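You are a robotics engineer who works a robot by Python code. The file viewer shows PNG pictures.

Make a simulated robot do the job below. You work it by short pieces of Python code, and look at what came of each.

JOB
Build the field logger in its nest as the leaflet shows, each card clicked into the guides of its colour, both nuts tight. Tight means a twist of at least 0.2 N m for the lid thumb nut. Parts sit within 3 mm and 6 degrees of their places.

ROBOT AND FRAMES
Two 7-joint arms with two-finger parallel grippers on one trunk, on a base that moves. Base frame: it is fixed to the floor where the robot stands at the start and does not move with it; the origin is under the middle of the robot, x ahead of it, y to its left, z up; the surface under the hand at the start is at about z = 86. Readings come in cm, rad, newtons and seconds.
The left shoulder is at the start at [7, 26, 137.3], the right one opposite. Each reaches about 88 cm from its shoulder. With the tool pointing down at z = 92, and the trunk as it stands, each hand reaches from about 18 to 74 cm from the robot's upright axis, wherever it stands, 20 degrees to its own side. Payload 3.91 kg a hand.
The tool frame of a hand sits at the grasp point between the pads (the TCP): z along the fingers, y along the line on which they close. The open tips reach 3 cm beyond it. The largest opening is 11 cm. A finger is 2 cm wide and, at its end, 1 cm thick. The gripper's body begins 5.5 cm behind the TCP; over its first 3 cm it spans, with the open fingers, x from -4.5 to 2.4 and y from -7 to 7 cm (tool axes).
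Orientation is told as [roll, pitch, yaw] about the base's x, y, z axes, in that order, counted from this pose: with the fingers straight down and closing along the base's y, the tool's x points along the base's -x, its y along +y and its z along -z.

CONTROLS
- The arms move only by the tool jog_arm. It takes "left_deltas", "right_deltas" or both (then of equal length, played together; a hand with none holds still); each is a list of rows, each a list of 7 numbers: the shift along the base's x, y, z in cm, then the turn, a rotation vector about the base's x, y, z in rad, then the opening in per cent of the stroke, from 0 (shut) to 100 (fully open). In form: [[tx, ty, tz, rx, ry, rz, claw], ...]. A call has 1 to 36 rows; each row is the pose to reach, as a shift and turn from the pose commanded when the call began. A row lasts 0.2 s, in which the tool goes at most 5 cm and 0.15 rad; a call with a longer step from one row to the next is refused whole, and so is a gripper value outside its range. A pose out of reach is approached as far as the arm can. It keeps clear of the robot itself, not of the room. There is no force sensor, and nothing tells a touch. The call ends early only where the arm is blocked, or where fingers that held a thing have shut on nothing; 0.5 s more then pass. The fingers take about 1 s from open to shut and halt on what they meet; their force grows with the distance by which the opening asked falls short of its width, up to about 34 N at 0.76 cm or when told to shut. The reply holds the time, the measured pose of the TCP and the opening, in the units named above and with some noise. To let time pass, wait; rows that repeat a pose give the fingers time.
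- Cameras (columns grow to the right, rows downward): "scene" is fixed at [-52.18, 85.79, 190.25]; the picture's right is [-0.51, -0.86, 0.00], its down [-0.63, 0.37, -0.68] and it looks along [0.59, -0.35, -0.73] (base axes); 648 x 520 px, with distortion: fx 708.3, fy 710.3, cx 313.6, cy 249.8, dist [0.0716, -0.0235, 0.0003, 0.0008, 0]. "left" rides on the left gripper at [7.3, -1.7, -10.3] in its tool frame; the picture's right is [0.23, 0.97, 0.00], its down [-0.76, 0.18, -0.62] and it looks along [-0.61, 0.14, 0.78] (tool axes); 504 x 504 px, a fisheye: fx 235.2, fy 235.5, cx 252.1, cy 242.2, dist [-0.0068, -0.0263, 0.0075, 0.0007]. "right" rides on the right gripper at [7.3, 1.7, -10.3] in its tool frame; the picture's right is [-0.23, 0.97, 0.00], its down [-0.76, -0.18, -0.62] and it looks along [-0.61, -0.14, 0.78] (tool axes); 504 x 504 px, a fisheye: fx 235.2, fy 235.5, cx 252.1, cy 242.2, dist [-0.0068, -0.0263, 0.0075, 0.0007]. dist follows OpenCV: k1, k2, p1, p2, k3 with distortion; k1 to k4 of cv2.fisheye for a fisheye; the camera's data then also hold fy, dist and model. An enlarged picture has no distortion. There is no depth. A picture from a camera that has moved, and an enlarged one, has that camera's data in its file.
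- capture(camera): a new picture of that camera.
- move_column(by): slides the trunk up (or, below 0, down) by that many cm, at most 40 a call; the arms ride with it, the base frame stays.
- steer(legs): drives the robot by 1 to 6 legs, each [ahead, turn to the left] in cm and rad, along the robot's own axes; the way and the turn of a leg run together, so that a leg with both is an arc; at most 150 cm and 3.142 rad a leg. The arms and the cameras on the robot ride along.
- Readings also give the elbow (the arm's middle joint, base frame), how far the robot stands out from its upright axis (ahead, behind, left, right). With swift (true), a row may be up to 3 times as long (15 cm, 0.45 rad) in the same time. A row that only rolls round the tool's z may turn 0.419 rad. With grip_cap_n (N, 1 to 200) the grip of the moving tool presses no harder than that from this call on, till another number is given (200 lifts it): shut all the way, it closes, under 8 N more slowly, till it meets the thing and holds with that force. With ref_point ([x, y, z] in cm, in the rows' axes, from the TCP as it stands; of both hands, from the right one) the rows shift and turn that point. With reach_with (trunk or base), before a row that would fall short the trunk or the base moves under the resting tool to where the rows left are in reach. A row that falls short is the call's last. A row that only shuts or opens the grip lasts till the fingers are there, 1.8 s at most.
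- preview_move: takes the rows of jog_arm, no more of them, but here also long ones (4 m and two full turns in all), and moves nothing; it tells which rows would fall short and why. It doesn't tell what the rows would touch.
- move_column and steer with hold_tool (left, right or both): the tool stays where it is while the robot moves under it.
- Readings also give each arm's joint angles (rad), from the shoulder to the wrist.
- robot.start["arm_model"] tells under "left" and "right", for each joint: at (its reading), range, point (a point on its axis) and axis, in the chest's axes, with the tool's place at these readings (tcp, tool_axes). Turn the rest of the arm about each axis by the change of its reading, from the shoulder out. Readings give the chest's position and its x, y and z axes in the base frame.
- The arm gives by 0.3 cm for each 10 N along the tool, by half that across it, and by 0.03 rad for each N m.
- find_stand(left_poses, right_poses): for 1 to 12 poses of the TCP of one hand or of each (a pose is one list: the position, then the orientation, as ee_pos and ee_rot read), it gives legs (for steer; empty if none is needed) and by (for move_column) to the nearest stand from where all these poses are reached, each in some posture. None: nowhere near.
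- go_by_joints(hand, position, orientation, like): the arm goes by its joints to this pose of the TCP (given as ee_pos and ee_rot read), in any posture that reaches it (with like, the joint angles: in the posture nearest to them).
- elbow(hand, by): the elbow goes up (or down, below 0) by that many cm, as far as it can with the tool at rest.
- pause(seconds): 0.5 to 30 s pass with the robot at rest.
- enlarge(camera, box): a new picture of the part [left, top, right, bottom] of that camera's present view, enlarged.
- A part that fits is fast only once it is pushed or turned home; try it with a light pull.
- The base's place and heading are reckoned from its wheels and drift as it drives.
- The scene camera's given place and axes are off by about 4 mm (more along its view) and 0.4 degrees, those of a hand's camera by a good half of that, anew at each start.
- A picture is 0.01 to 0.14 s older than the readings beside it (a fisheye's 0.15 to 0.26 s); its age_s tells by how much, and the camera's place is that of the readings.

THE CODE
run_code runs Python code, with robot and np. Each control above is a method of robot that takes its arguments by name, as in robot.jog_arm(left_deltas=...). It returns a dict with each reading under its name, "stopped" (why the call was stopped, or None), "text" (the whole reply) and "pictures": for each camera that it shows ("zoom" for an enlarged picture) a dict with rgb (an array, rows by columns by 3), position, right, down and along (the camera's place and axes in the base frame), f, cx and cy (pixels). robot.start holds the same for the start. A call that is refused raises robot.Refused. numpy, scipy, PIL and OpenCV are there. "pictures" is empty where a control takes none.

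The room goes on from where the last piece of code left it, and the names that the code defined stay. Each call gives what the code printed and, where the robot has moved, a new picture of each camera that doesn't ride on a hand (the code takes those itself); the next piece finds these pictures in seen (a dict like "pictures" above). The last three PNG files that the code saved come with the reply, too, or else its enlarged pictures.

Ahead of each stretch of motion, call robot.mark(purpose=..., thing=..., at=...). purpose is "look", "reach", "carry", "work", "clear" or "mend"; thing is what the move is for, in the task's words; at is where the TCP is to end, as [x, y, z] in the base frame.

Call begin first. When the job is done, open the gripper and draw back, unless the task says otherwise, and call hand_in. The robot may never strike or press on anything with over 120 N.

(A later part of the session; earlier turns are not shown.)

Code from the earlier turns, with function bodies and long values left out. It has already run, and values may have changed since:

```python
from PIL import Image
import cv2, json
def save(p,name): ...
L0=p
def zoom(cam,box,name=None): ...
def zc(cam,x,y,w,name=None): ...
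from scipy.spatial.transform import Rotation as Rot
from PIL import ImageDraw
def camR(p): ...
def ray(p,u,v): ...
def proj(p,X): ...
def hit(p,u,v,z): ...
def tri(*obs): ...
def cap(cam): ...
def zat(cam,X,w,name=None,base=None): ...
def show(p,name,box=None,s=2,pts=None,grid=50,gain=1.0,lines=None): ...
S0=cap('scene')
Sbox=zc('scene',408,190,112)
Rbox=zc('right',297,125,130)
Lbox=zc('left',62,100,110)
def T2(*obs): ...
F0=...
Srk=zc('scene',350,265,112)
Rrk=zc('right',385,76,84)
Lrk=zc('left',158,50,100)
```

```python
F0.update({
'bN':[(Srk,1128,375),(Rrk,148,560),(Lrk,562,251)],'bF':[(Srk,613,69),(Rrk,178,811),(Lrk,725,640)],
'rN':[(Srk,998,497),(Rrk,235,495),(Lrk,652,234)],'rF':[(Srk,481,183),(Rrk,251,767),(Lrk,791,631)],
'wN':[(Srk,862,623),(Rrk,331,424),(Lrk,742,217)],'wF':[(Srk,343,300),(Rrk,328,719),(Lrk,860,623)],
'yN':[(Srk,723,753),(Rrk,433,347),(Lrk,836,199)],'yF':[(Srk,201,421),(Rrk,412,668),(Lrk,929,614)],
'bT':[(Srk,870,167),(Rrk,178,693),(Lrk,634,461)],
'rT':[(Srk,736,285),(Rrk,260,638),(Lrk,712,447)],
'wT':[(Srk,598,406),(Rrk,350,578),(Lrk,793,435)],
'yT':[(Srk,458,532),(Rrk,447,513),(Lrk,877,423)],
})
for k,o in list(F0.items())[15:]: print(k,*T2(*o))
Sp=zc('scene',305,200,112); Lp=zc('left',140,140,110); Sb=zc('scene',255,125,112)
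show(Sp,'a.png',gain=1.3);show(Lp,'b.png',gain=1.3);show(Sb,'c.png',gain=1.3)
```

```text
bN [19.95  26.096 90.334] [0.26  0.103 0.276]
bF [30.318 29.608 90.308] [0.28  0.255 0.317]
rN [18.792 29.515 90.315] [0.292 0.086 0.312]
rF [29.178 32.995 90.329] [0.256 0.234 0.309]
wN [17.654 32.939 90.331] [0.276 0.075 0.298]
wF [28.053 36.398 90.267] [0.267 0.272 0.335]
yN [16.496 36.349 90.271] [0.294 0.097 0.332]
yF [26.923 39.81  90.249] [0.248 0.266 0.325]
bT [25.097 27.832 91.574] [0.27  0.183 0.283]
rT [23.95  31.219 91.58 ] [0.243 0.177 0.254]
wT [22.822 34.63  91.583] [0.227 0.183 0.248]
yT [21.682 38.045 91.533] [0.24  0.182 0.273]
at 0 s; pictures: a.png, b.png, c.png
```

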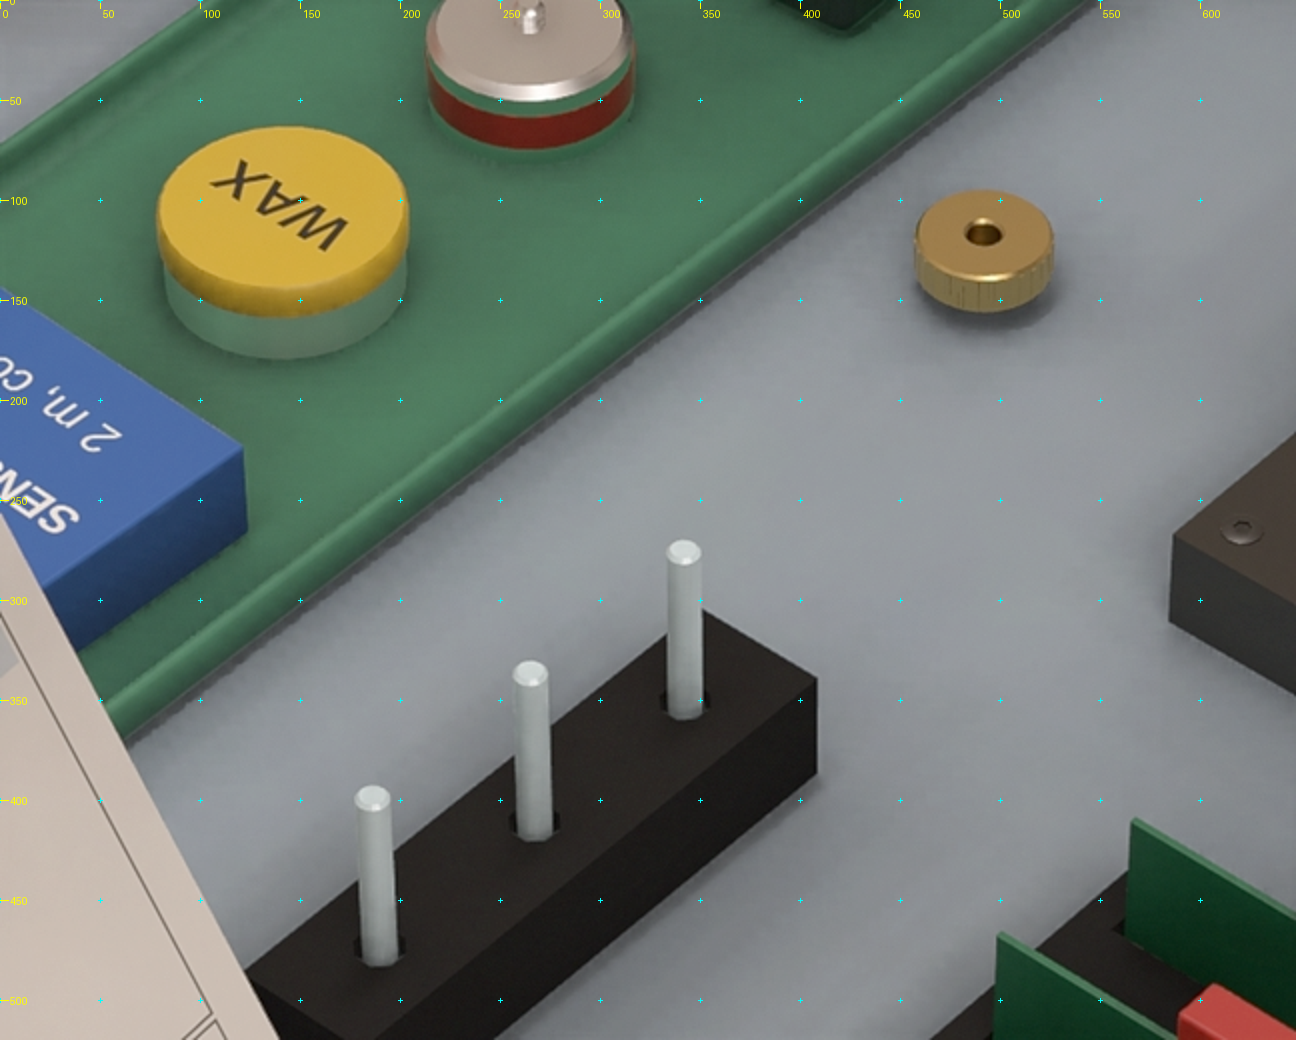

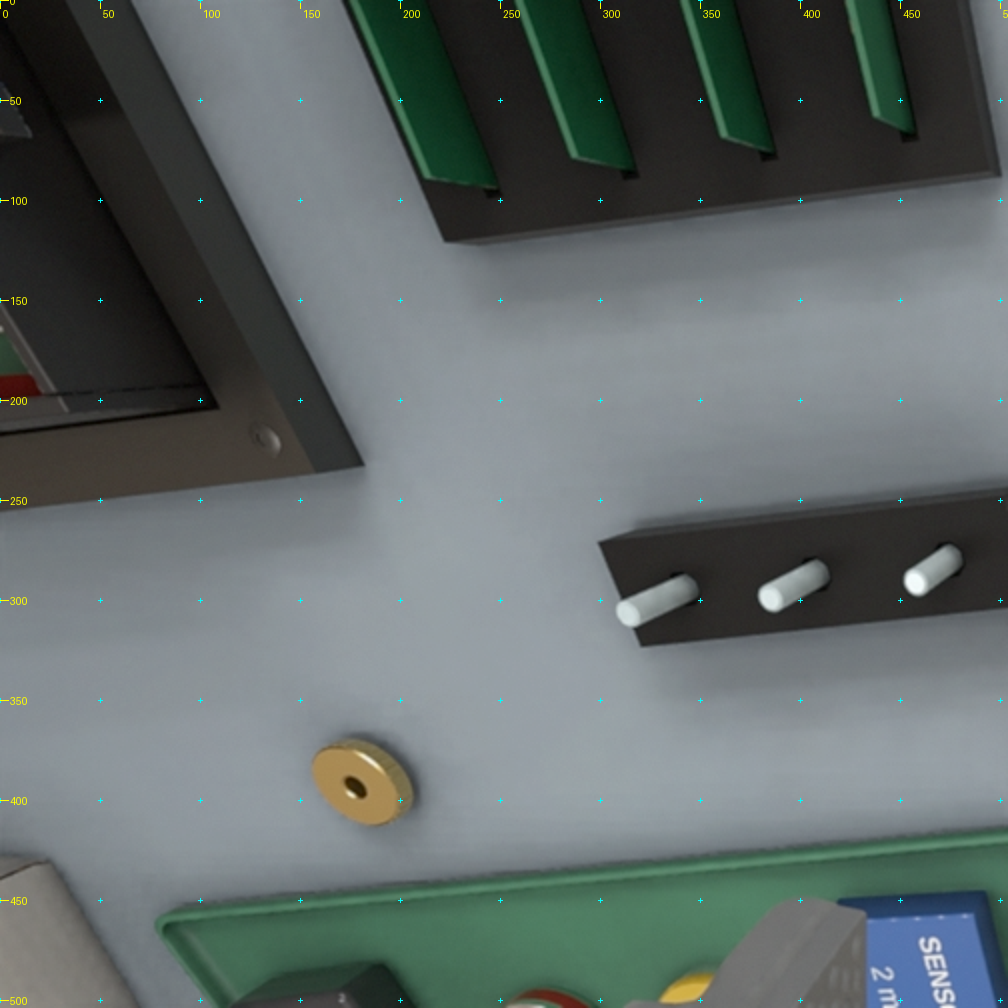

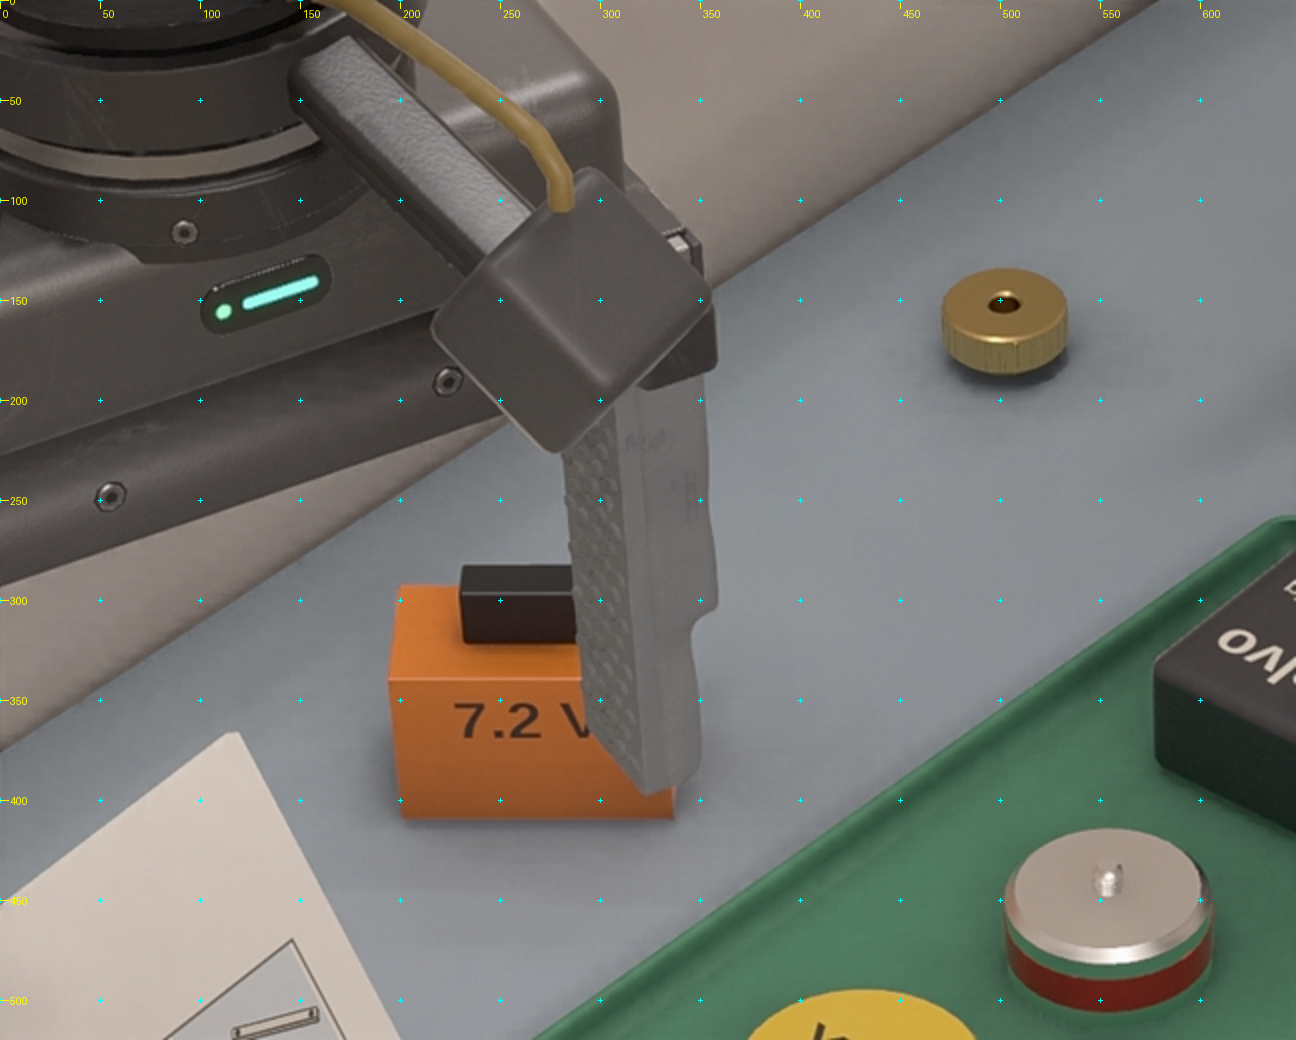

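```python
F0.update({
'p1':[(Sp,684,551),(Rrk,237,953),(Lp,628,613)],
'p2':[(Sp,531,672),(Rrk,313,913),(Lp,770,598)],
'p3':[(Sp,373,797),(Rrk,395,871),(Lp,917,582)],
'n1':[(Sp,983,232),(Lp,355,786)],
})
for k,o in list(F0.items())[27:]: print(k,*T2(*o))
print('nest bottom FL',T2((Sp,1169,620),(Lp,364,464)))
print('leaf top right',tri((S0,219,144),(L0,221.5,249)))
print('leaf bot right',tri((S0,291,281),(L0,219,67)))
print('nut2',hit(Sb,1004/2,301/2,87.3),'batt',hit(Sb,402/2,819/2,86),hit(Sb,675/2,819/2,86))
print('bar end',hit(S0,154,181,86.3),hit(L0,244,262,86.3))
print('table far edge',hit(Sb,0,375,86),hit(Sb,580,0,86))
Sbar=zc('scene',165,175,108); Lbar=zc('left',245,250,84)
show(Sbar,'a.png',gain=1.2);show(Lbar,'b.png',gain=1.2); show(zc('scene',215,115,150),'c.png',gain=1.4)
```

```text
p1 [38.385 33.808 91.982] [0.35  0.387 0.363]
p2 [37.123 37.585 91.969] [0.337 0.395 0.368]
p3 [35.872 41.399 91.945] [0.342 0.358 0.381]
n1 [47.699 21.894 87.22 ] [0.305 0.305]
nest bottom FL (array([37.979, 23.859, 86.01 ]), array([0.285, 0.285]))
leaf top right (array([ 39.812,  50.654, 113.253]), array([0.173, 0.173]))
leaf bot right (array([26.307, 44.538, 86.792]), array([0.007, 0.007]))
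nut2 [75.519 18.38  87.3  ] batt [67.966 36.349 86.   ] [65.196 31.653 86.   ]
bar end [67.191 56.172 86.3  ] [65.968 57.174 86.3  ]
table far edge [74.05  42.361 86.   ] [85.3    9.014 86.   ]
at 0 s; pictures: a.png, b.png, c.png
```

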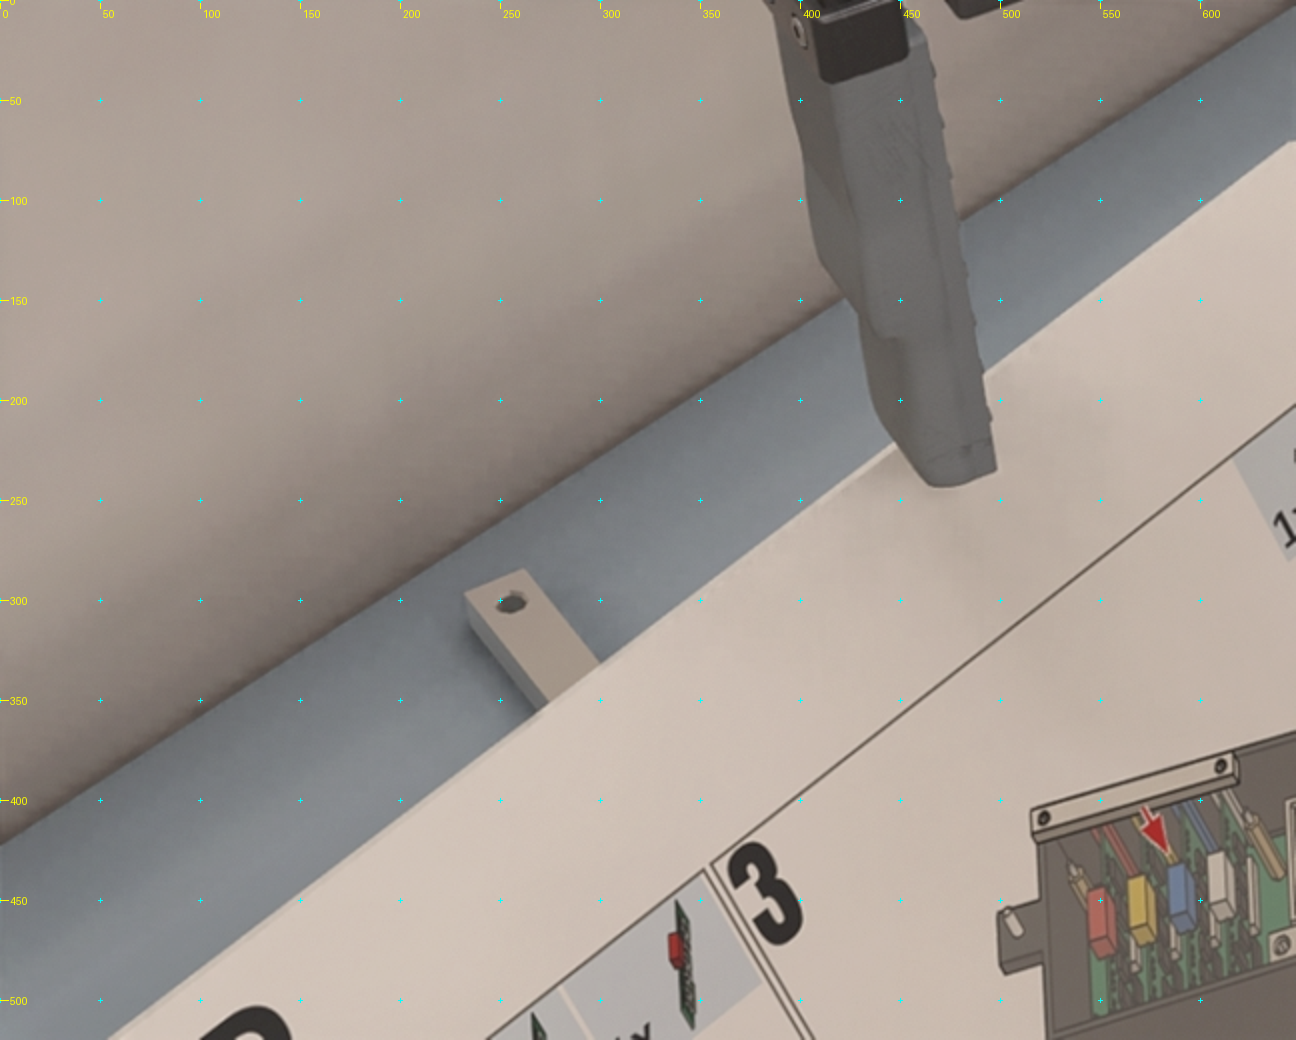

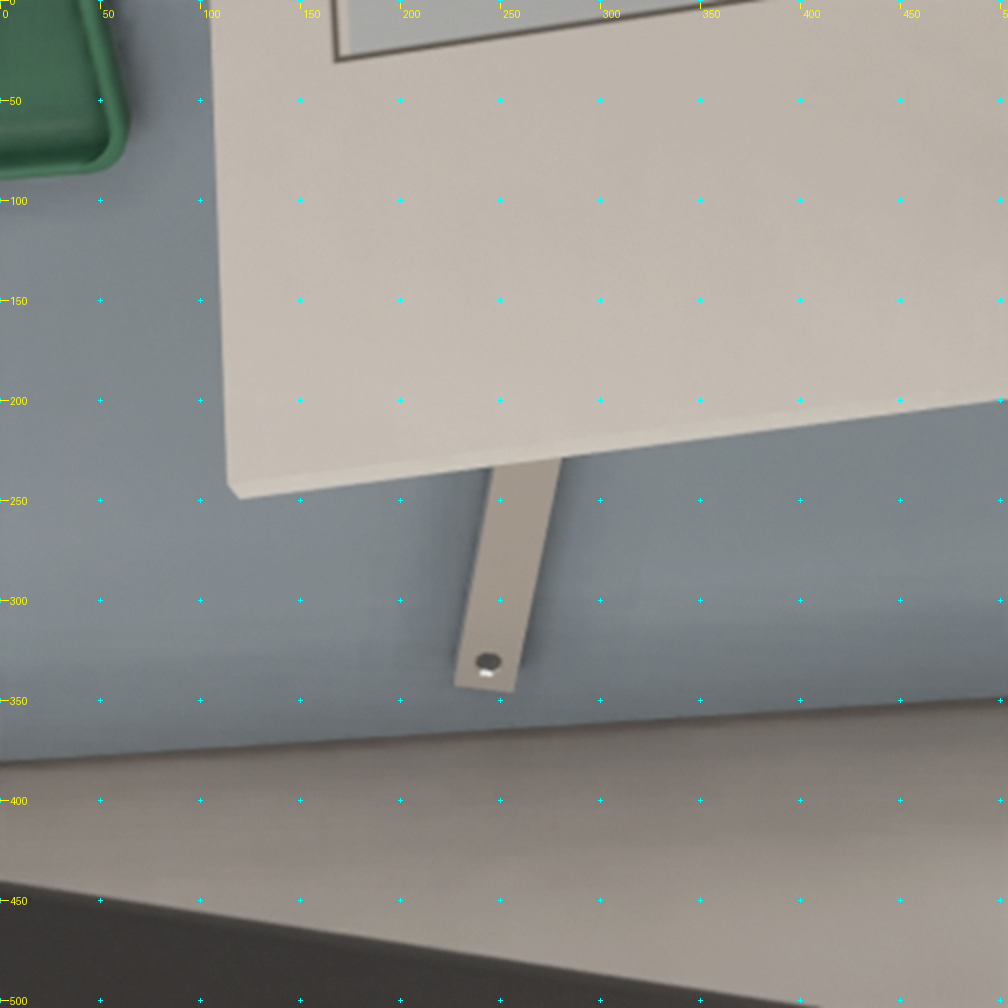

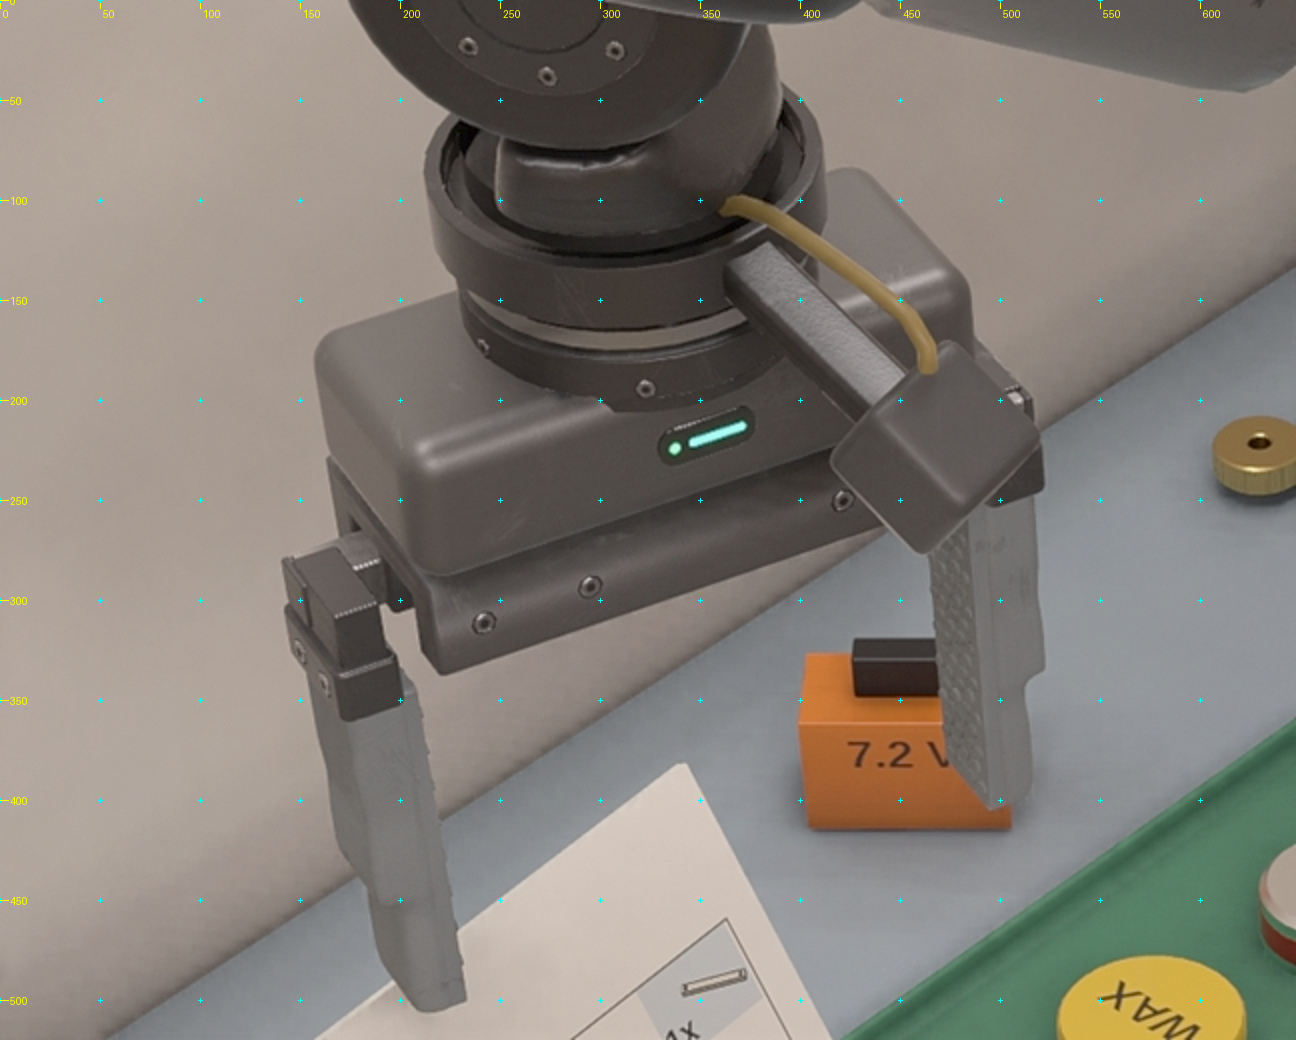

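```python
A=[];B=[];C=[];D=[]
for i in range(8):
    r=robot.capture(camera='left'); p=r['pictures']['left']
    if i==0: print(r.keys(), r['text'])
    B.append(p['position']); C.append(p['along'])
print(np.array(B)); print(np.array(C)*1000)
print('bar hole',T2((Sbar,511,602),(Lbar,488,664)), T2((Sbar,465,593),(Lbar,514,692)),T2((Sbar,525,569),(Lbar,454,685)))
print(hit(Lbar,492/2,467/2,86.8),hit(Lbar,454/2,685/2,86.8),hit(Lbar,561/2,458/2,86.8),hit(Lbar,514/2,692/2,86.8))
Rlid=zc('right',188,178,130); Slid=zc('scene',470,150,110)
show(Rlid,'a.png',gain=1.5);show(Slid,'b.png',gain=1.5)
```

```text
dict_keys(['stopped', 'text', 'taken', 'pictures']) taken
[[ 28.44  50.41 126.7 ]
 [ 28.44  50.41 126.7 ]
 [ 28.44  50.41 126.7 ]
 [ 28.44  50.41 126.7 ]
 [ 28.44  50.41 126.7 ]
 [ 28.44  50.41 126.7 ]
 [ 28.44  50.41 126.7 ]
 [ 28.44  50.41 126.7 ]]
[[ 606.2  140.9 -782.8]
 [ 606.2  140.9 -782.8]
 [ 606.2  140.9 -782.8]
 [ 606.2  140.9 -782.8]
 [ 606.2  140.9 -782.8]
 [ 606.2  140.9 -782.8]
 [ 606.2  140.9 -782.8]
 [ 606.2  140.9 -782.8]]
bar hole (array([64.93 , 56.843, 88.101]), array([0.014, 0.014])) (array([65.495, 57.482, 88.168]), array([0.009, 0.009])) (array([65.581, 56.304, 88.155]), array([0.015, 0.015]))
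[61.151 56.101 86.8  ] [66.918 56.53  86.8  ] [60.639 57.32  86.8  ] [66.834 57.749 86.8  ]
at 0 s; pictures: a.png, b.png
```

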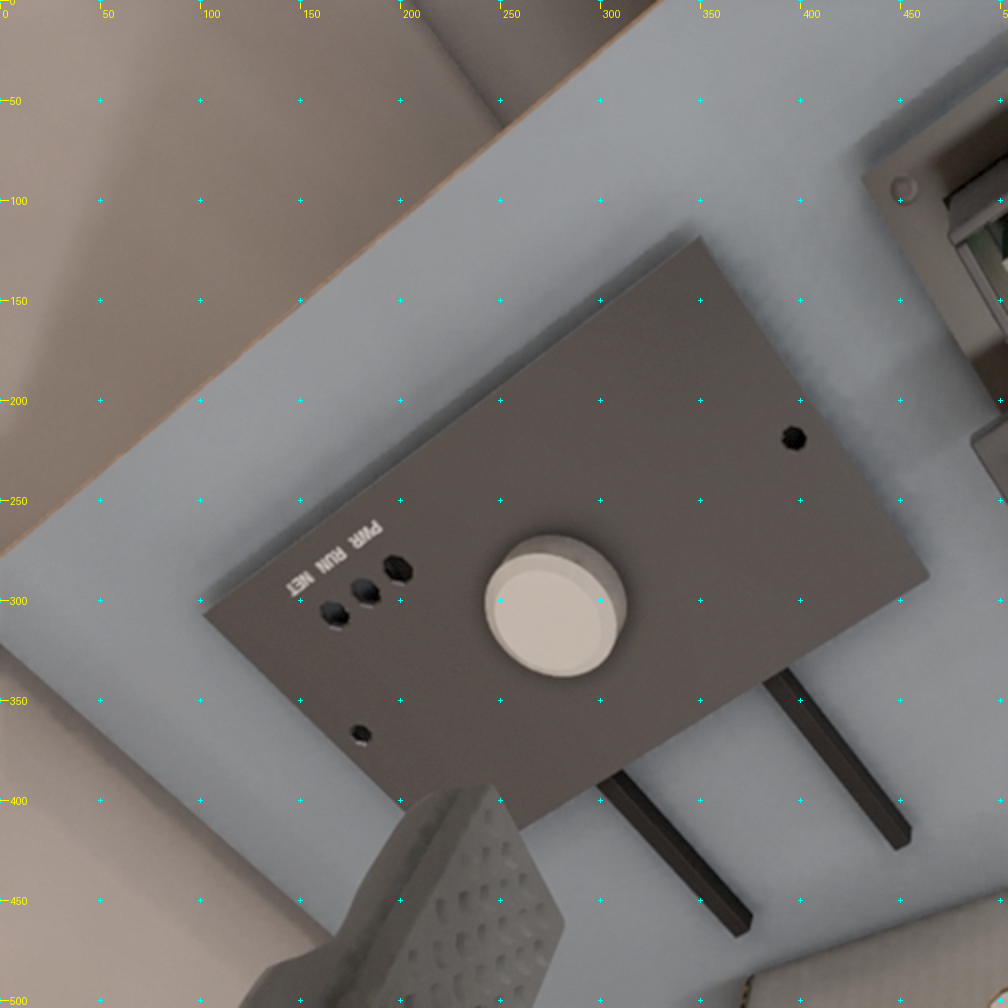

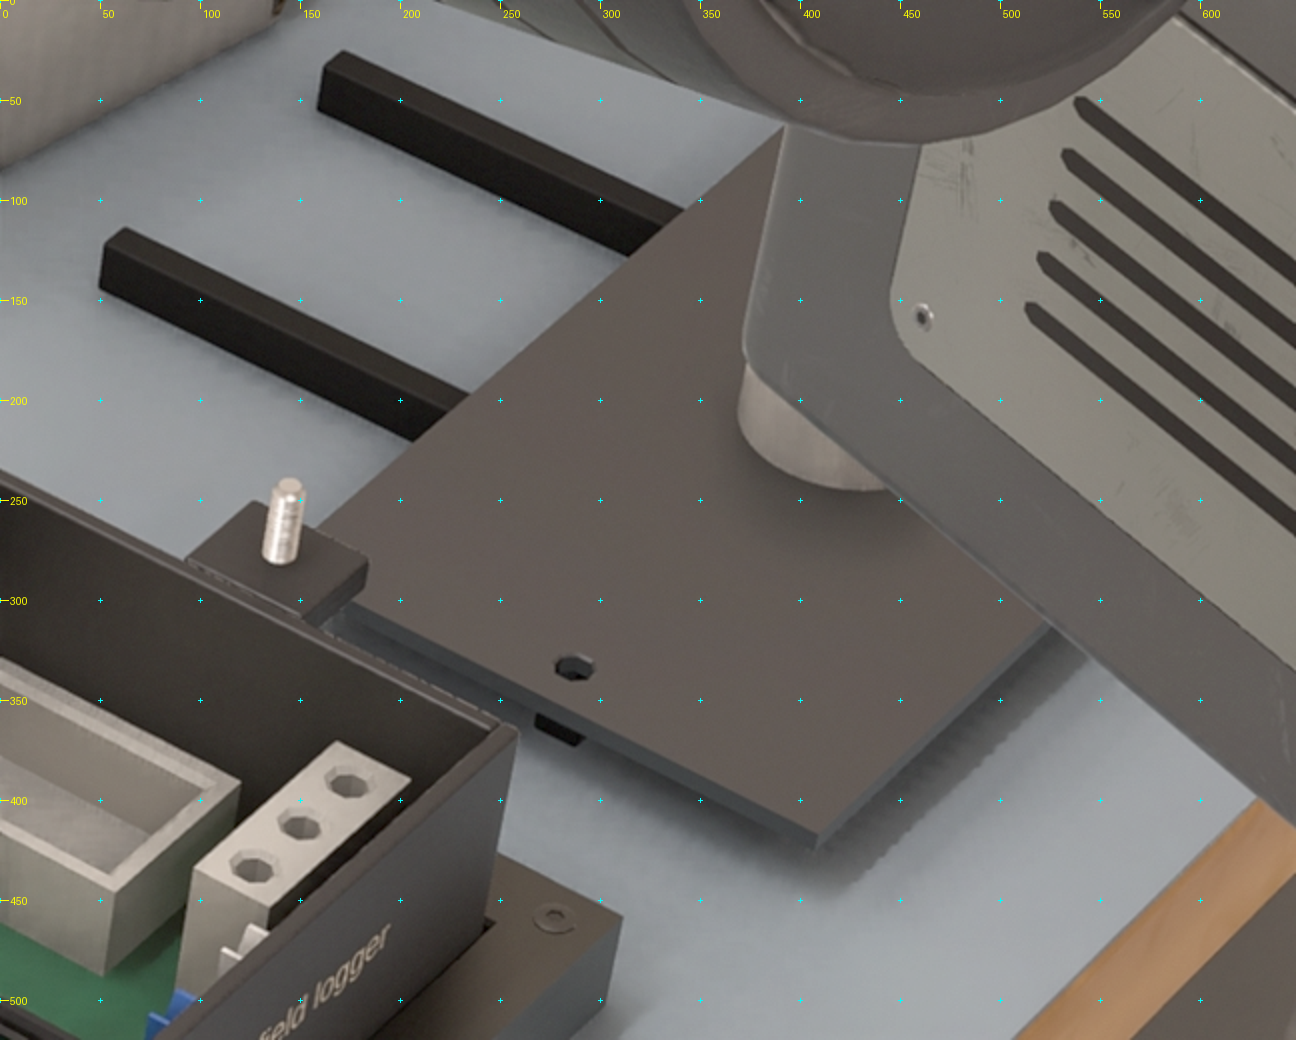

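```python
TH=np.radians(18.55)
U=np.array([np.cos(TH),np.sin(TH),0]);V=np.array([-np.sin(TH),np.cos(TH),0]);Z=np.array([0,0,1.])
def uv(X): X=np.array(X); return np.stack([X@U,X@V,X[...,2]],-1)
def xy(u,v,z): return U*u+V*v+Z*z
def H2(p,u,v,z): return hit(p,(u+.5)/2-.5,(v+.5)/2-.5,z)
for n,(u,v,z) in dict(holeL=(794,438,87.3),holeR=(361,734,87.3),cNL=(698,237,87.3),cFL=(930,576,87.3),cNR=(202,614,87.3),knobtop=(551,617,89.3),wall1=(0,650,86),wall2=(330,935,86),front1=(0,552,86),front2=(660,0,86),l1=(398,569,87.3),l2=(366,592,87.3),l3=(335,614,87.3)).items():
    X=H2(Rlid,u,v,z); print(n,X,uv(X))
for k,o in F0.items(): print(k,uv(T2(*o)[0]))
print('leaf',uv([39.812,50.654,113.253]),uv([26.307,44.538,86.79]), uv(hit(S0,129,443,86.5)), uv(hit(S0,20,293,113.2)))
```

```text
holeL [35.981 -4.472 87.3  ] [ 32.689 -15.687  87.3  ]
holeR [ 42.24  -22.865  87.3  ] [ 32.771 -35.115  87.3  ]
cNL [29.993 -5.378 87.3  ] [ 26.724 -14.64   87.3  ]
cFL [41.256 -1.486 87.3  ] [ 38.64  -14.533  87.3  ]
cNR [ 36.906 -25.838  87.3  ] [ 26.768 -36.237  87.3  ]
knobtop [ 39.021 -13.514  89.3  ] [ 32.694 -25.226  89.3  ]
wall1 [ 36.83  -34.463  86.   ] [ 23.953 -44.389  86.   ]
wall2 [ 50.768 -29.5    86.   ] [ 38.745 -44.119  86.   ]
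front1 [ 33.739 -32.128  86.   ] [ 21.765 -41.192  86.   ]
front2 [24.511 -4.616 86.   ] [ 21.769 -12.174  86.   ]
l1 [ 36.994 -18.605  87.3  ] [ 29.153 -29.407  87.3  ]
l2 [ 37.472 -20.037  87.3  ] [ 29.15  -30.917  87.3  ]
l3 [ 37.935 -21.448  87.3  ] [ 29.141 -32.402  87.3  ]
studL [35.669 10.068 94.482]
studR [35.658 -9.164 94.589]
postL [38.66   7.479 92.642]
postR [38.96  -2.133 92.239]
h1 [32.117 -3.544 91.34 ]
h2 [32.126 -5.003 91.368]
h3 [32.121 -6.511 91.345]
sNL [28.772  9.777 88.337]
sNR [28.619 -8.732 89.071]
sFL [42.743  9.68  88.136]
sFR [42.703 -8.86  88.031]
cNL [29.797  8.818 92.853]
cNR [29.027 -7.157 94.237]
cFL [41.655  8.844 92.847]
cFR [41.657 -7.879 92.649]
bN [27.216 18.394 90.334]
bF [38.162 18.425 90.308]
rN [27.205 22.004 90.315]
rF [38.159 21.998 90.329]
wN [27.216 25.612 90.331]
wF [38.175 25.582 90.267]
yN [27.203 29.213 90.271]
yF [38.189 29.176 90.249]
bT [32.648 18.402 91.574]
rT [32.637 21.978 91.58 ]
wT [32.653 25.571 91.583]
yT [32.659 29.17  91.533]
p1 [47.146 19.84  91.982]
p2 [47.152 23.822 91.969]
p3 [47.179 27.836 91.945]
n1 [52.186  5.582 87.22 ]
leaf [ 53.858  35.357 113.253] [39.109 33.855 86.79 ] [36.1   75.454 86.5  ] [ 50.583  76.537 113.2  ]
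at 0 s; pictures: none, as the robot has not moved
```

```python
def ortho(p,u0,u1,v0,v1,z,name=None,s=60,gain=1.4,step=1.0,pts=None,lines=None):
    # picture: up = +u, left = +v
    W=int((v1-v0)*s);Hh=int((u1-u0)*s)
    vv,uu=np.meshgrid(v1-np.arange(W)/s,u1-np.arange(Hh)/s)
    X=uu[...,None]*U+vv[...,None]*V+z*Z
    q=proj(p,X.reshape(-1,3)).reshape(Hh,W,2).astype(np.float32)
    im=cv2.remap(np.asarray(p['rgb']).astype(np.uint8),q[...,0],q[...,1],cv2.INTER_CUBIC)
    im=(255*(im/255.)**(1/gain)).astype(np.uint8)
    if name is None: return im
    I=Image.fromarray(im);d=ImageDraw.Draw(I)
    T=lambda u,v:((v1-v)*s,(u1-u)*s)
    for v in np.arange(np.ceil(v0/step)*step,v1,step):
        d.text((T(0,v)[0]+2,2),'%g'%round(v,2),fill=(255,255,0))
        for u in np.arange(np.ceil(u0/step)*step,u1,step):
            x,y=T(u,v); d.line([x-2,y,x+2,y],fill=(0,255,255)); d.line([x,y-2,x,y+2],fill=(0,255,255))
    for u in np.arange(np.ceil(u0/step)*step,u1,step): d.text((2,T(u,0)[1]-5),'%g'%round(u,2),fill=(255,255,0))
    for a in (pts or []):
        x,y=T(*a[:2]); d.line([x-6,y,x+6,y],fill=(255,0,255)); d.line([x,y-6,x,y+6],fill=(255,0,255))
    for L in (lines or []): d.line([T(*a[:2]) for a in L],fill=(255,0,255))
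    I.save(name)
ortho(Rbox,28,44,-10,11,91.3,'a.png',s=55)
print('guide far white L top',uv(T2((Sbox,470,228),(Rbox,498,822))[0]),uv(T2((Sbox,497,207),(Rbox,480,833))[0]))
print('guide near white L top',uv(T2((Lbox,168,492),(Rbox,368,520))[0]),uv(T2((Lbox,148,493),(Rbox,347,536))[0]))
print('white key near L corner',uv(T2((Sbox,668,532),(Rbox,419,666),(Lbox,458,720))[0]))
print('cradle NL',uv(T2((Sbox,838,423),(Rbox,324,681),(Lbox,331,686))[0]),'NR',uv(T2((Sbox,961,316),(Rbox,232,741),(Lbox,253,696))[0]))
print('cradle FL',uv(T2((Sbox,556,276),(Rbox,402,840))[0]),'FR',uv(T2((Sbox,683,173),(Rbox,313,892),(Lbox,396,862))[0]))
```

```text
guide far white L top [40.652 -0.09  93.104] [40.596 -0.779 93.217]
guide near white L top [30.435 -0.092 92.435] [30.43  -0.807 92.476]
white key near L corner [36.071 -0.207 88.018]
cradle NL [34.603 -3.385 89.381] NR [34.559 -7.176 89.486]
cradle FL [40.644 -3.212 89.959] FR [40.942 -7.225 89.378]
at 0 s; pictures: a.png
```

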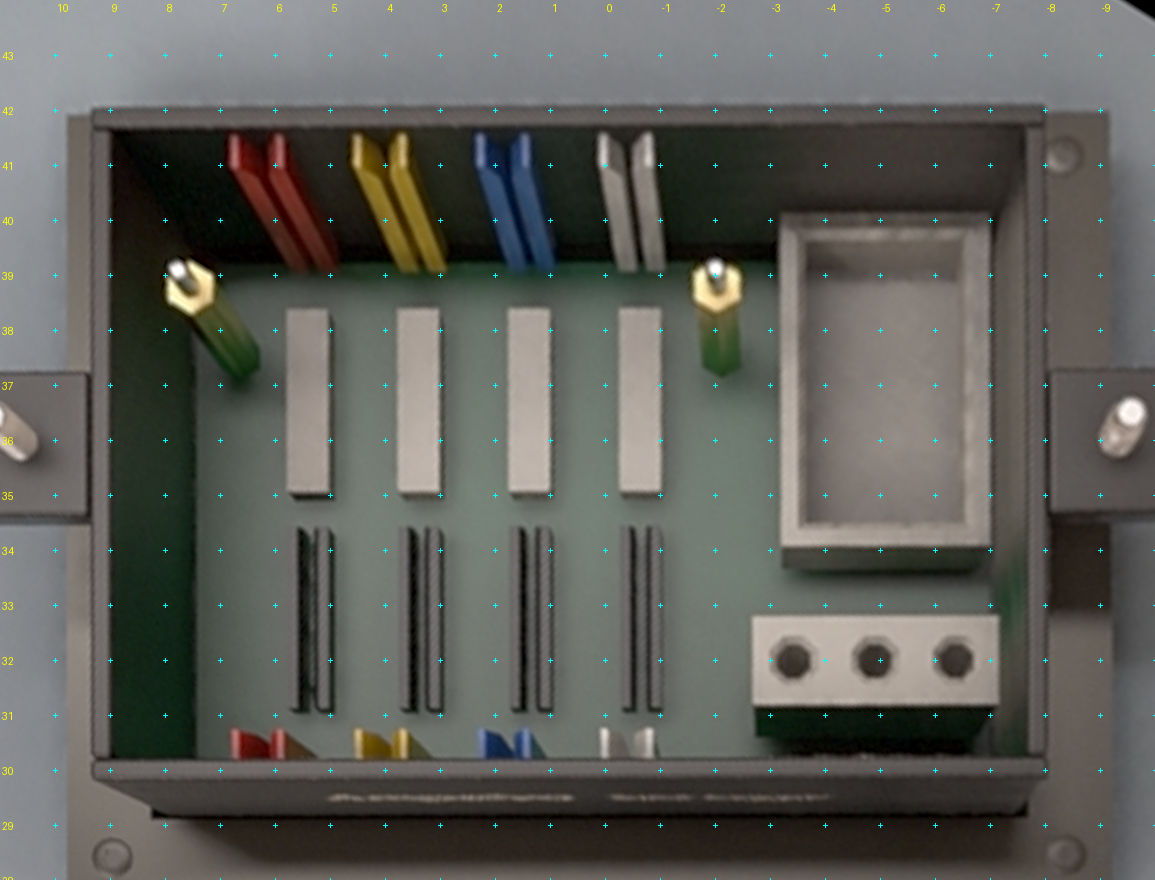

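```python
R0T=np.diag([-1.,1,-1])
AM=robot.start['arm_model']
def fk(hand,q,rd=None):
    m=AM[hand]; P=np.array(m['point'],float).copy(); Ax=np.array(m['axis'],float).copy(); t=np.array(m['tcp'],float); Rm=np.array(m['tool_axes'],float).T
    for i in range(7):
        Ri=Rot.from_rotvec(Ax[i]/np.linalg.norm(Ax[i])*(q[i]-m['at'][i])).as_matrix(); o=P[i].copy()
        P[i+1:]=(P[i+1:]-o)@Ri.T+o; Ax[i+1:]=Ax[i+1:]@Ri.T; t=Ri@(t-o)+o; Rm=Ri@Rm
    rd=rd or last; c=np.array(rd['chest position']); Ca=np.array(rd['chest axes']).T
    return P@Ca.T+c,Ax@Ca.T,Ca@t+c,Ca@Rm
last=robot.start
cmd={h:[np.array(last[h+'_ee_pos'],float),Rot.identity(),100.] for h in('left','right')}
def RZ(a): return Rot.from_rotvec([0,0,a])
def plan(h,wps,step=3.5,rstep=0.12,blend=3.0,n=None,nmin=2):
    """wps: list of (pos,rot or None,claw or None). Smooth path with rounded corners, eased speed."""
    p0,r0,c0=cmd[h]; Ps=[p0];Rs=[r0];Cs=[c0]
    for w in wps:
        Ps.append(np.array(w[0],float)); Rs.append(w[1] if len(w)>1 and w[1] is not None else Rs[-1]); Cs.append(w[2] if len(w)>2 and w[2] is not None else Cs[-1])
    rv=[np.zeros(3)]
    for r in Rs[1:]:
        a=(r*r0.inv()).as_rotvec(); na=np.linalg.norm(a)
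        if na>1e-6:
            alt=a-a/na*2*np.pi
            if np.linalg.norm(alt-rv[-1])<np.linalg.norm(a-rv[-1]): a=alt
        rv.append(a)
    Q=np.c_[np.array(Ps)-p0,np.array(rv),np.array(Cs)]
    seg=np.maximum(np.maximum(np.linalg.norm(np.diff(Q[:,:3],axis=0),axis=1),np.linalg.norm(np.diff(Q[:,3:6],axis=0),axis=1)*step/rstep),1e-3)
    S=np.r_[0,np.cumsum(seg)]; Lt=S[-1]
    def at(s):
        q=np.array([np.interp(s,S,Q[:,k]) for k in range(7)])
        for i in range(1,len(S)-1):
            b=min(blend,seg[i-1]/2,seg[i]/2)
            if abs(s-S[i])<b:
                t=(s-S[i]+b)/(2*b); a_=Q[i]-(Q[i]-Q[i-1])*b/seg[i-1]; c_=Q[i]+(Q[i+1]-Q[i])*b/seg[i]
                q=(1-t)**2*a_+2*t*(1-t)*Q[i]+t*t*c_
        return q
    def prof(n):
        k=np.arange(n); w=np.minimum(1,np.minimum((k+1)/2.5,(n-k)/3.0)); return w/w.sum()
    if n is None:
        n=nmin
        while (prof(n)*Lt).max()>step: n+=1
    return np.array([at(s) for s in np.cumsum(prof(n))*Lt])
def elb(h,rows,q=None):
    """rough prediction of the joints by least-change IK"""
    q=np.array(last[h+'_joint angles'] if q is None else q,float); P,Ax,t0,R0_=fk(h,q); out=[]
    rng=np.array(AM[h]['range'])
    for r in rows:
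        tt=t0+r[:3]; RR=Rot.from_rotvec(r[3:6]).as_matrix()@R0_
        for it in range(15):
            P,Ax,t,Rm=fk(h,q); e=np.r_[tt-t,30*Rot.from_matrix(RR@Rm.T).as_rotvec()]
            J=np.r_[np.cross(Ax,t-P).T,30*Ax.T]; q=np.clip(q+J.T@np.linalg.solve(J@J.T+np.eye(6),e),rng[:,0],rng[:,1])
        out.append((q.copy(),P[3].copy(),np.linalg.norm(e)))
    return out
RT=RZ(TH)
rl=plan('left',[(xy(44,32,118),RZ(TH*.3),70),(xy(32.65,22,104),RT,25),(xy(32.65,22,98),RT,22)])
rr=plan('right',[(xy(33,-23,112),RZ(TH+0.9),60)],n=len(rl))
print(len(rl)); r=robot.preview_move(left_deltas=rl.tolist(),right_deltas=rr.tolist()); print(r)
for h,rw in(('left',rl),('right',rr)):
    for q,e,er in elb(h,rw)[::3]+elb(h,rw)[-1:]: print(h,q,uv(e),round(er,2))
```

```text
13
{'stopped': None, 'text': 'left hand would fall short: row 6, 7, 8, 9, 10, 11, 12, 13 (row 6: joint 2, 4 at its end (1 is at the shoulder); short by 3.3 cm and 0.035 rad; the last pose is in reach with the trunk moved by 5.0 cm; with reach_with the robot looks for a place from which the rows are in reach)\nright hand would fall short: row 6, 7, 8, 9, 10, 11, 12, 13 (row 6: joint 7 at its end (1 is at the shoulder); short by 0.8 cm and 0.052 rad; another posture of the arm reaches the last pose; with reach_with the robot looks for a place from which the rows are in reach)', 'left hand would fall short': 'row 6, 7, 8, 9, 10, 11, 12, 13 (row 6: joint 2, 4 at its end (1 is at the shoulder); short by 3.3 cm and 0.035 rad; the last pose is in reach with the trunk moved by 5.0 cm; with reach_with the robot looks for a place from which the rows are in reach)', 'right hand would fall short': 'row 6, 7, 8, 9, 10, 11, 12, 13 (row 6: joint 7 at its end (1 is at the shoulder); short by 0.8 cm and 0.052 rad; another posture of the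 arm reaches the last pose; with reach_with the robot looks for a place from which the rows are in reach)', 'pictures': {}}
left [-0.312  2.035  0.077  2.162 -1.105  0.222  2.32 ] [ 33.359  51.815 152.716] 0.0
left [-0.34   2.09   0.174  2.468 -1.061  0.147  2.75 ] [ 34.025  50.388 154.461] 0.0
left [-0.712  2.326  0.149  2.513 -0.727 -0.247  3.002] [ 41.967  42.224 155.093] 6.25
left [-1.152  2.566  0.047  2.513 -0.316 -0.704  3.002] [ 50.115  32.232 147.454] 9.34
left [-1.152  2.566  0.062  2.513 -0.225 -0.821  3.002] [ 50.123  32.188 147.467] 13.71
left [-1.152  2.566  0.062  2.513 -0.225 -0.821  3.002] [ 50.123  32.188 147.467] 13.71
right [ 2.098 -0.103 -1.642  2.142 -1.166  0.368 -2.452] [ 31.21  -30.573 155.924] 0.0
right [ 2.046 -0.018 -1.724  2.208 -1.152  0.286 -2.811] [ 31.542 -34.098 154.218] 0.0
right [ 2.037  0.065 -1.871  2.252 -1.074  0.202 -3.002] [ 31.031 -37.346 153.499] 6.59
right [ 2.17   0.051 -2.227  2.267 -0.743  0.125 -3.002] [ 29.216 -36.835 157.016] 19.55
right [ 2.318 -0.136 -2.566  2.25  -0.282  0.118 -3.002] [ 28.052 -29.706 160.769] 27.02
right [ 2.318 -0.136 -2.566  2.25  -0.282  0.118 -3.002] [ 28.052 -29.706 160.769] 27.02
at 0 s; pictures: scene
```

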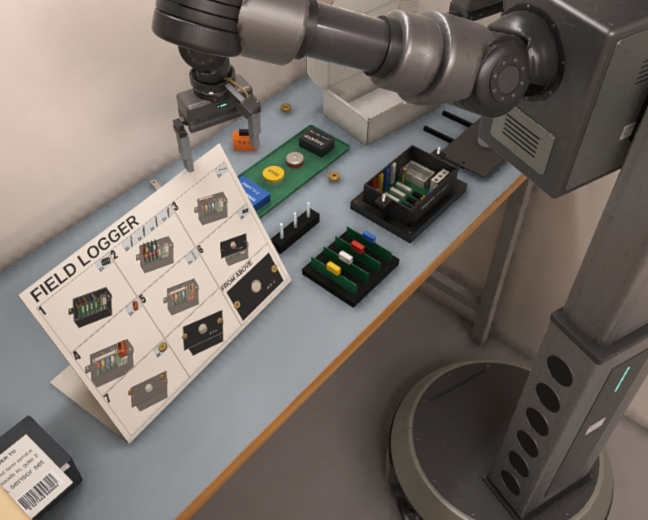

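```python
def rodr(a,t):
    K=np.array([[0,-a[2],a[1]],[a[2],0,-a[0]],[-a[1],a[0],0]]); return np.eye(3)+np.sin(t)*K+(1-np.cos(t))*K@K
MM={h:dict(P=np.array(AM[h]['point'],float),A=np.array(AM[h]['axis'],float)/np.linalg.norm(AM[h]['axis'],axis=1)[:,None],t=np.array(AM[h]['tcp'],float),R=np.array(AM[h]['tool_axes'],float).T,at=np.array(AM[h]['at']),rng=np.array(AM[h]['range'])) for h in AM}
def fk(hand,q,rd=None,dz=0):
    m=MM[hand]; Rc=np.eye(3); tc=np.zeros(3); P=np.zeros((7,3));Ax=np.zeros((7,3))
    for i in range(7):
        P[i]=Rc@m['P'][i]+tc; Ax[i]=Rc@m['A'][i]
        Ri=rodr(m['A'][i],q[i]-m['at'][i]); tc=tc+Rc@(m['P'][i]-Ri@m['P'][i]); Rc=Rc@Ri
    rd=rd or last; c=np.array(rd['chest position'])+[0,0,dz]; Ca=np.array(rd['chest axes']).T
    return P@Ca.T+c,Ax@Ca.T,Ca@(Rc@m['t']+tc)+c,Ca@Rc@m['R']
def ik(h,pos,rot,q,dz=0,it=60,rd=None):
    rng=MM[h]['rng']; RR=rot.as_matrix()@R0T; q=np.array(q,float)
    for _ in range(it):
        P,Ax,t,Rm=fk(h,q,rd=rd,dz=dz); e=np.r_[pos-t,30*Rot.from_matrix(RR@Rm.T).as_rotvec()]
        ne=np.linalg.norm(e)
        if ne<0.02: break
        J=np.r_[np.cross(Ax,t-P).T,30*Ax.T]; e=e*min(1,15/ne)
        dq=J.T@np.linalg.solve(J@J.T+np.eye(6)*4,e)
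        bad=((q+dq<rng[:,0])|(q+dq>rng[:,1]))
        if bad.any():
            J[:,bad]=0; dq=J.T@np.linalg.solve(J@J.T+np.eye(6)*4,e)
        q=np.clip(q+dq,rng[:,0],rng[:,1])
    return q,ne,P
rs=np.random.RandomState(0)
def sols(h,pos,rot,N=60,dz=0,rd=None):
    rng=MM[h]['rng']; out=[]
    for _ in range(N):
        q,e,P=ik(h,pos,rot,rs.uniform(rng[:,0],rng[:,1]),dz=dz,rd=rd)
        if e<0.05 and all(np.abs(q-o[0]).max()>0.3 for o in out): out.append((q,np.min(np.minimum(q-rng[:,0],rng[:,1]-q)),P[3]))
    return sorted(out,key=lambda o:o[0][1])
for nm,pos in(('rack',xy(32.65,22,94)),('rack hi',xy(32.65,22,102)),('slot hi',xy(35.7,0,102))):
  for yaw in (TH,TH+np.pi):
    print(nm,round(yaw,2))
    for q,m,e in sols('left',pos,RZ(yaw)): print('   ',q,round(m,2),e)
```

```text
rack 0.32
    [ 1.317 -0.322  2.252  2.466  1.248 -0.738  2.931] 0.05 [ 41.919  16.307 126.276]
    [ 1.463 -0.184  2.51   2.454  0.919 -0.77   2.984] 0.02 [ 43.976  20.891 130.838]
    [ 1.491  0.715 -2.564  2.45  -0.782 -0.78  -2.96 ] 0.0 [ 36.306  49.538 132.404]
    [-0.187  0.736 -0.736  2.459  1.071 -1.999  0.233] 0.01 [  3.729  49.86  107.998]
    [ 1.325  0.837 -2.255  2.459 -1.07  -0.757 -2.909] 0.05 [ 32.756  52.503 128.86 ]
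    [ 0.135  0.895 -1.262  2.473  1.419 -1.947  0.282] 0.04 [ 11.378  53.675 111.744]
    [ 0.969  0.929 -1.709  2.476 -1.464 -0.71  -2.856] 0.0 [ 27.396  54.468 122.782]
    [ 2.91   2.451  2.493  2.456  1.001 -2.007  0.221] 0.0 [  2.377  48.684 107.24 ]
rack 3.47
    [ 1.211 -0.387  2.085  2.474  1.438 -0.714 -0.233] 0.01 [ 40.137  14.223 123.229]
    [ 1.471 -0.175  2.526  2.453  0.898 -0.772 -0.153] 0.04 [ 44.061  21.198 131.096]
    [-0.221  0.702 -0.669  2.457  1.018 -2.005 -2.917] 0.0 [  2.705  48.978 107.43 ]
    [ 1.49   0.715 -2.562  2.45  -0.784 -0.78   0.183] 0.0 [ 36.302  49.538 132.383]
    [-0.033  0.838 -1.003  2.466  1.259 -1.973 -2.88 ] 0.03 [  7.718  52.367 110.048]
    [ 1.255  0.868 -2.139  2.462 -1.164 -0.748  0.248] 0.05 [ 31.554  53.182 127.538]
    [ 1.008  0.925 -1.766  2.474 -1.427 -0.715  0.283] 0.04 [ 27.928  54.388 123.395]
rack hi 0.32
rack hi 3.47
slot hi 0.32
    [ 1.86  -0.005 -2.394  2.286 -0.735 -0.249 -2.336] 0.17 [ 43.827  23.712 145.959]
    [ 1.47   0.233 -1.834  2.281 -1.415 -0.261 -2.348] 0.05 [ 44.158  31.836 132.757]
slot hi 3.47
    [ 1.757  0.09  -2.235  2.285 -0.943 -0.251  0.802] 0.23 [ 44.527  26.969 142.486]
    [ 1.485  0.229 -1.855  2.281 -1.392 -0.261  0.794] 0.07 [ 44.242  31.686 133.274]
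at 0 s; pictures: none, as the robot has not moved
```

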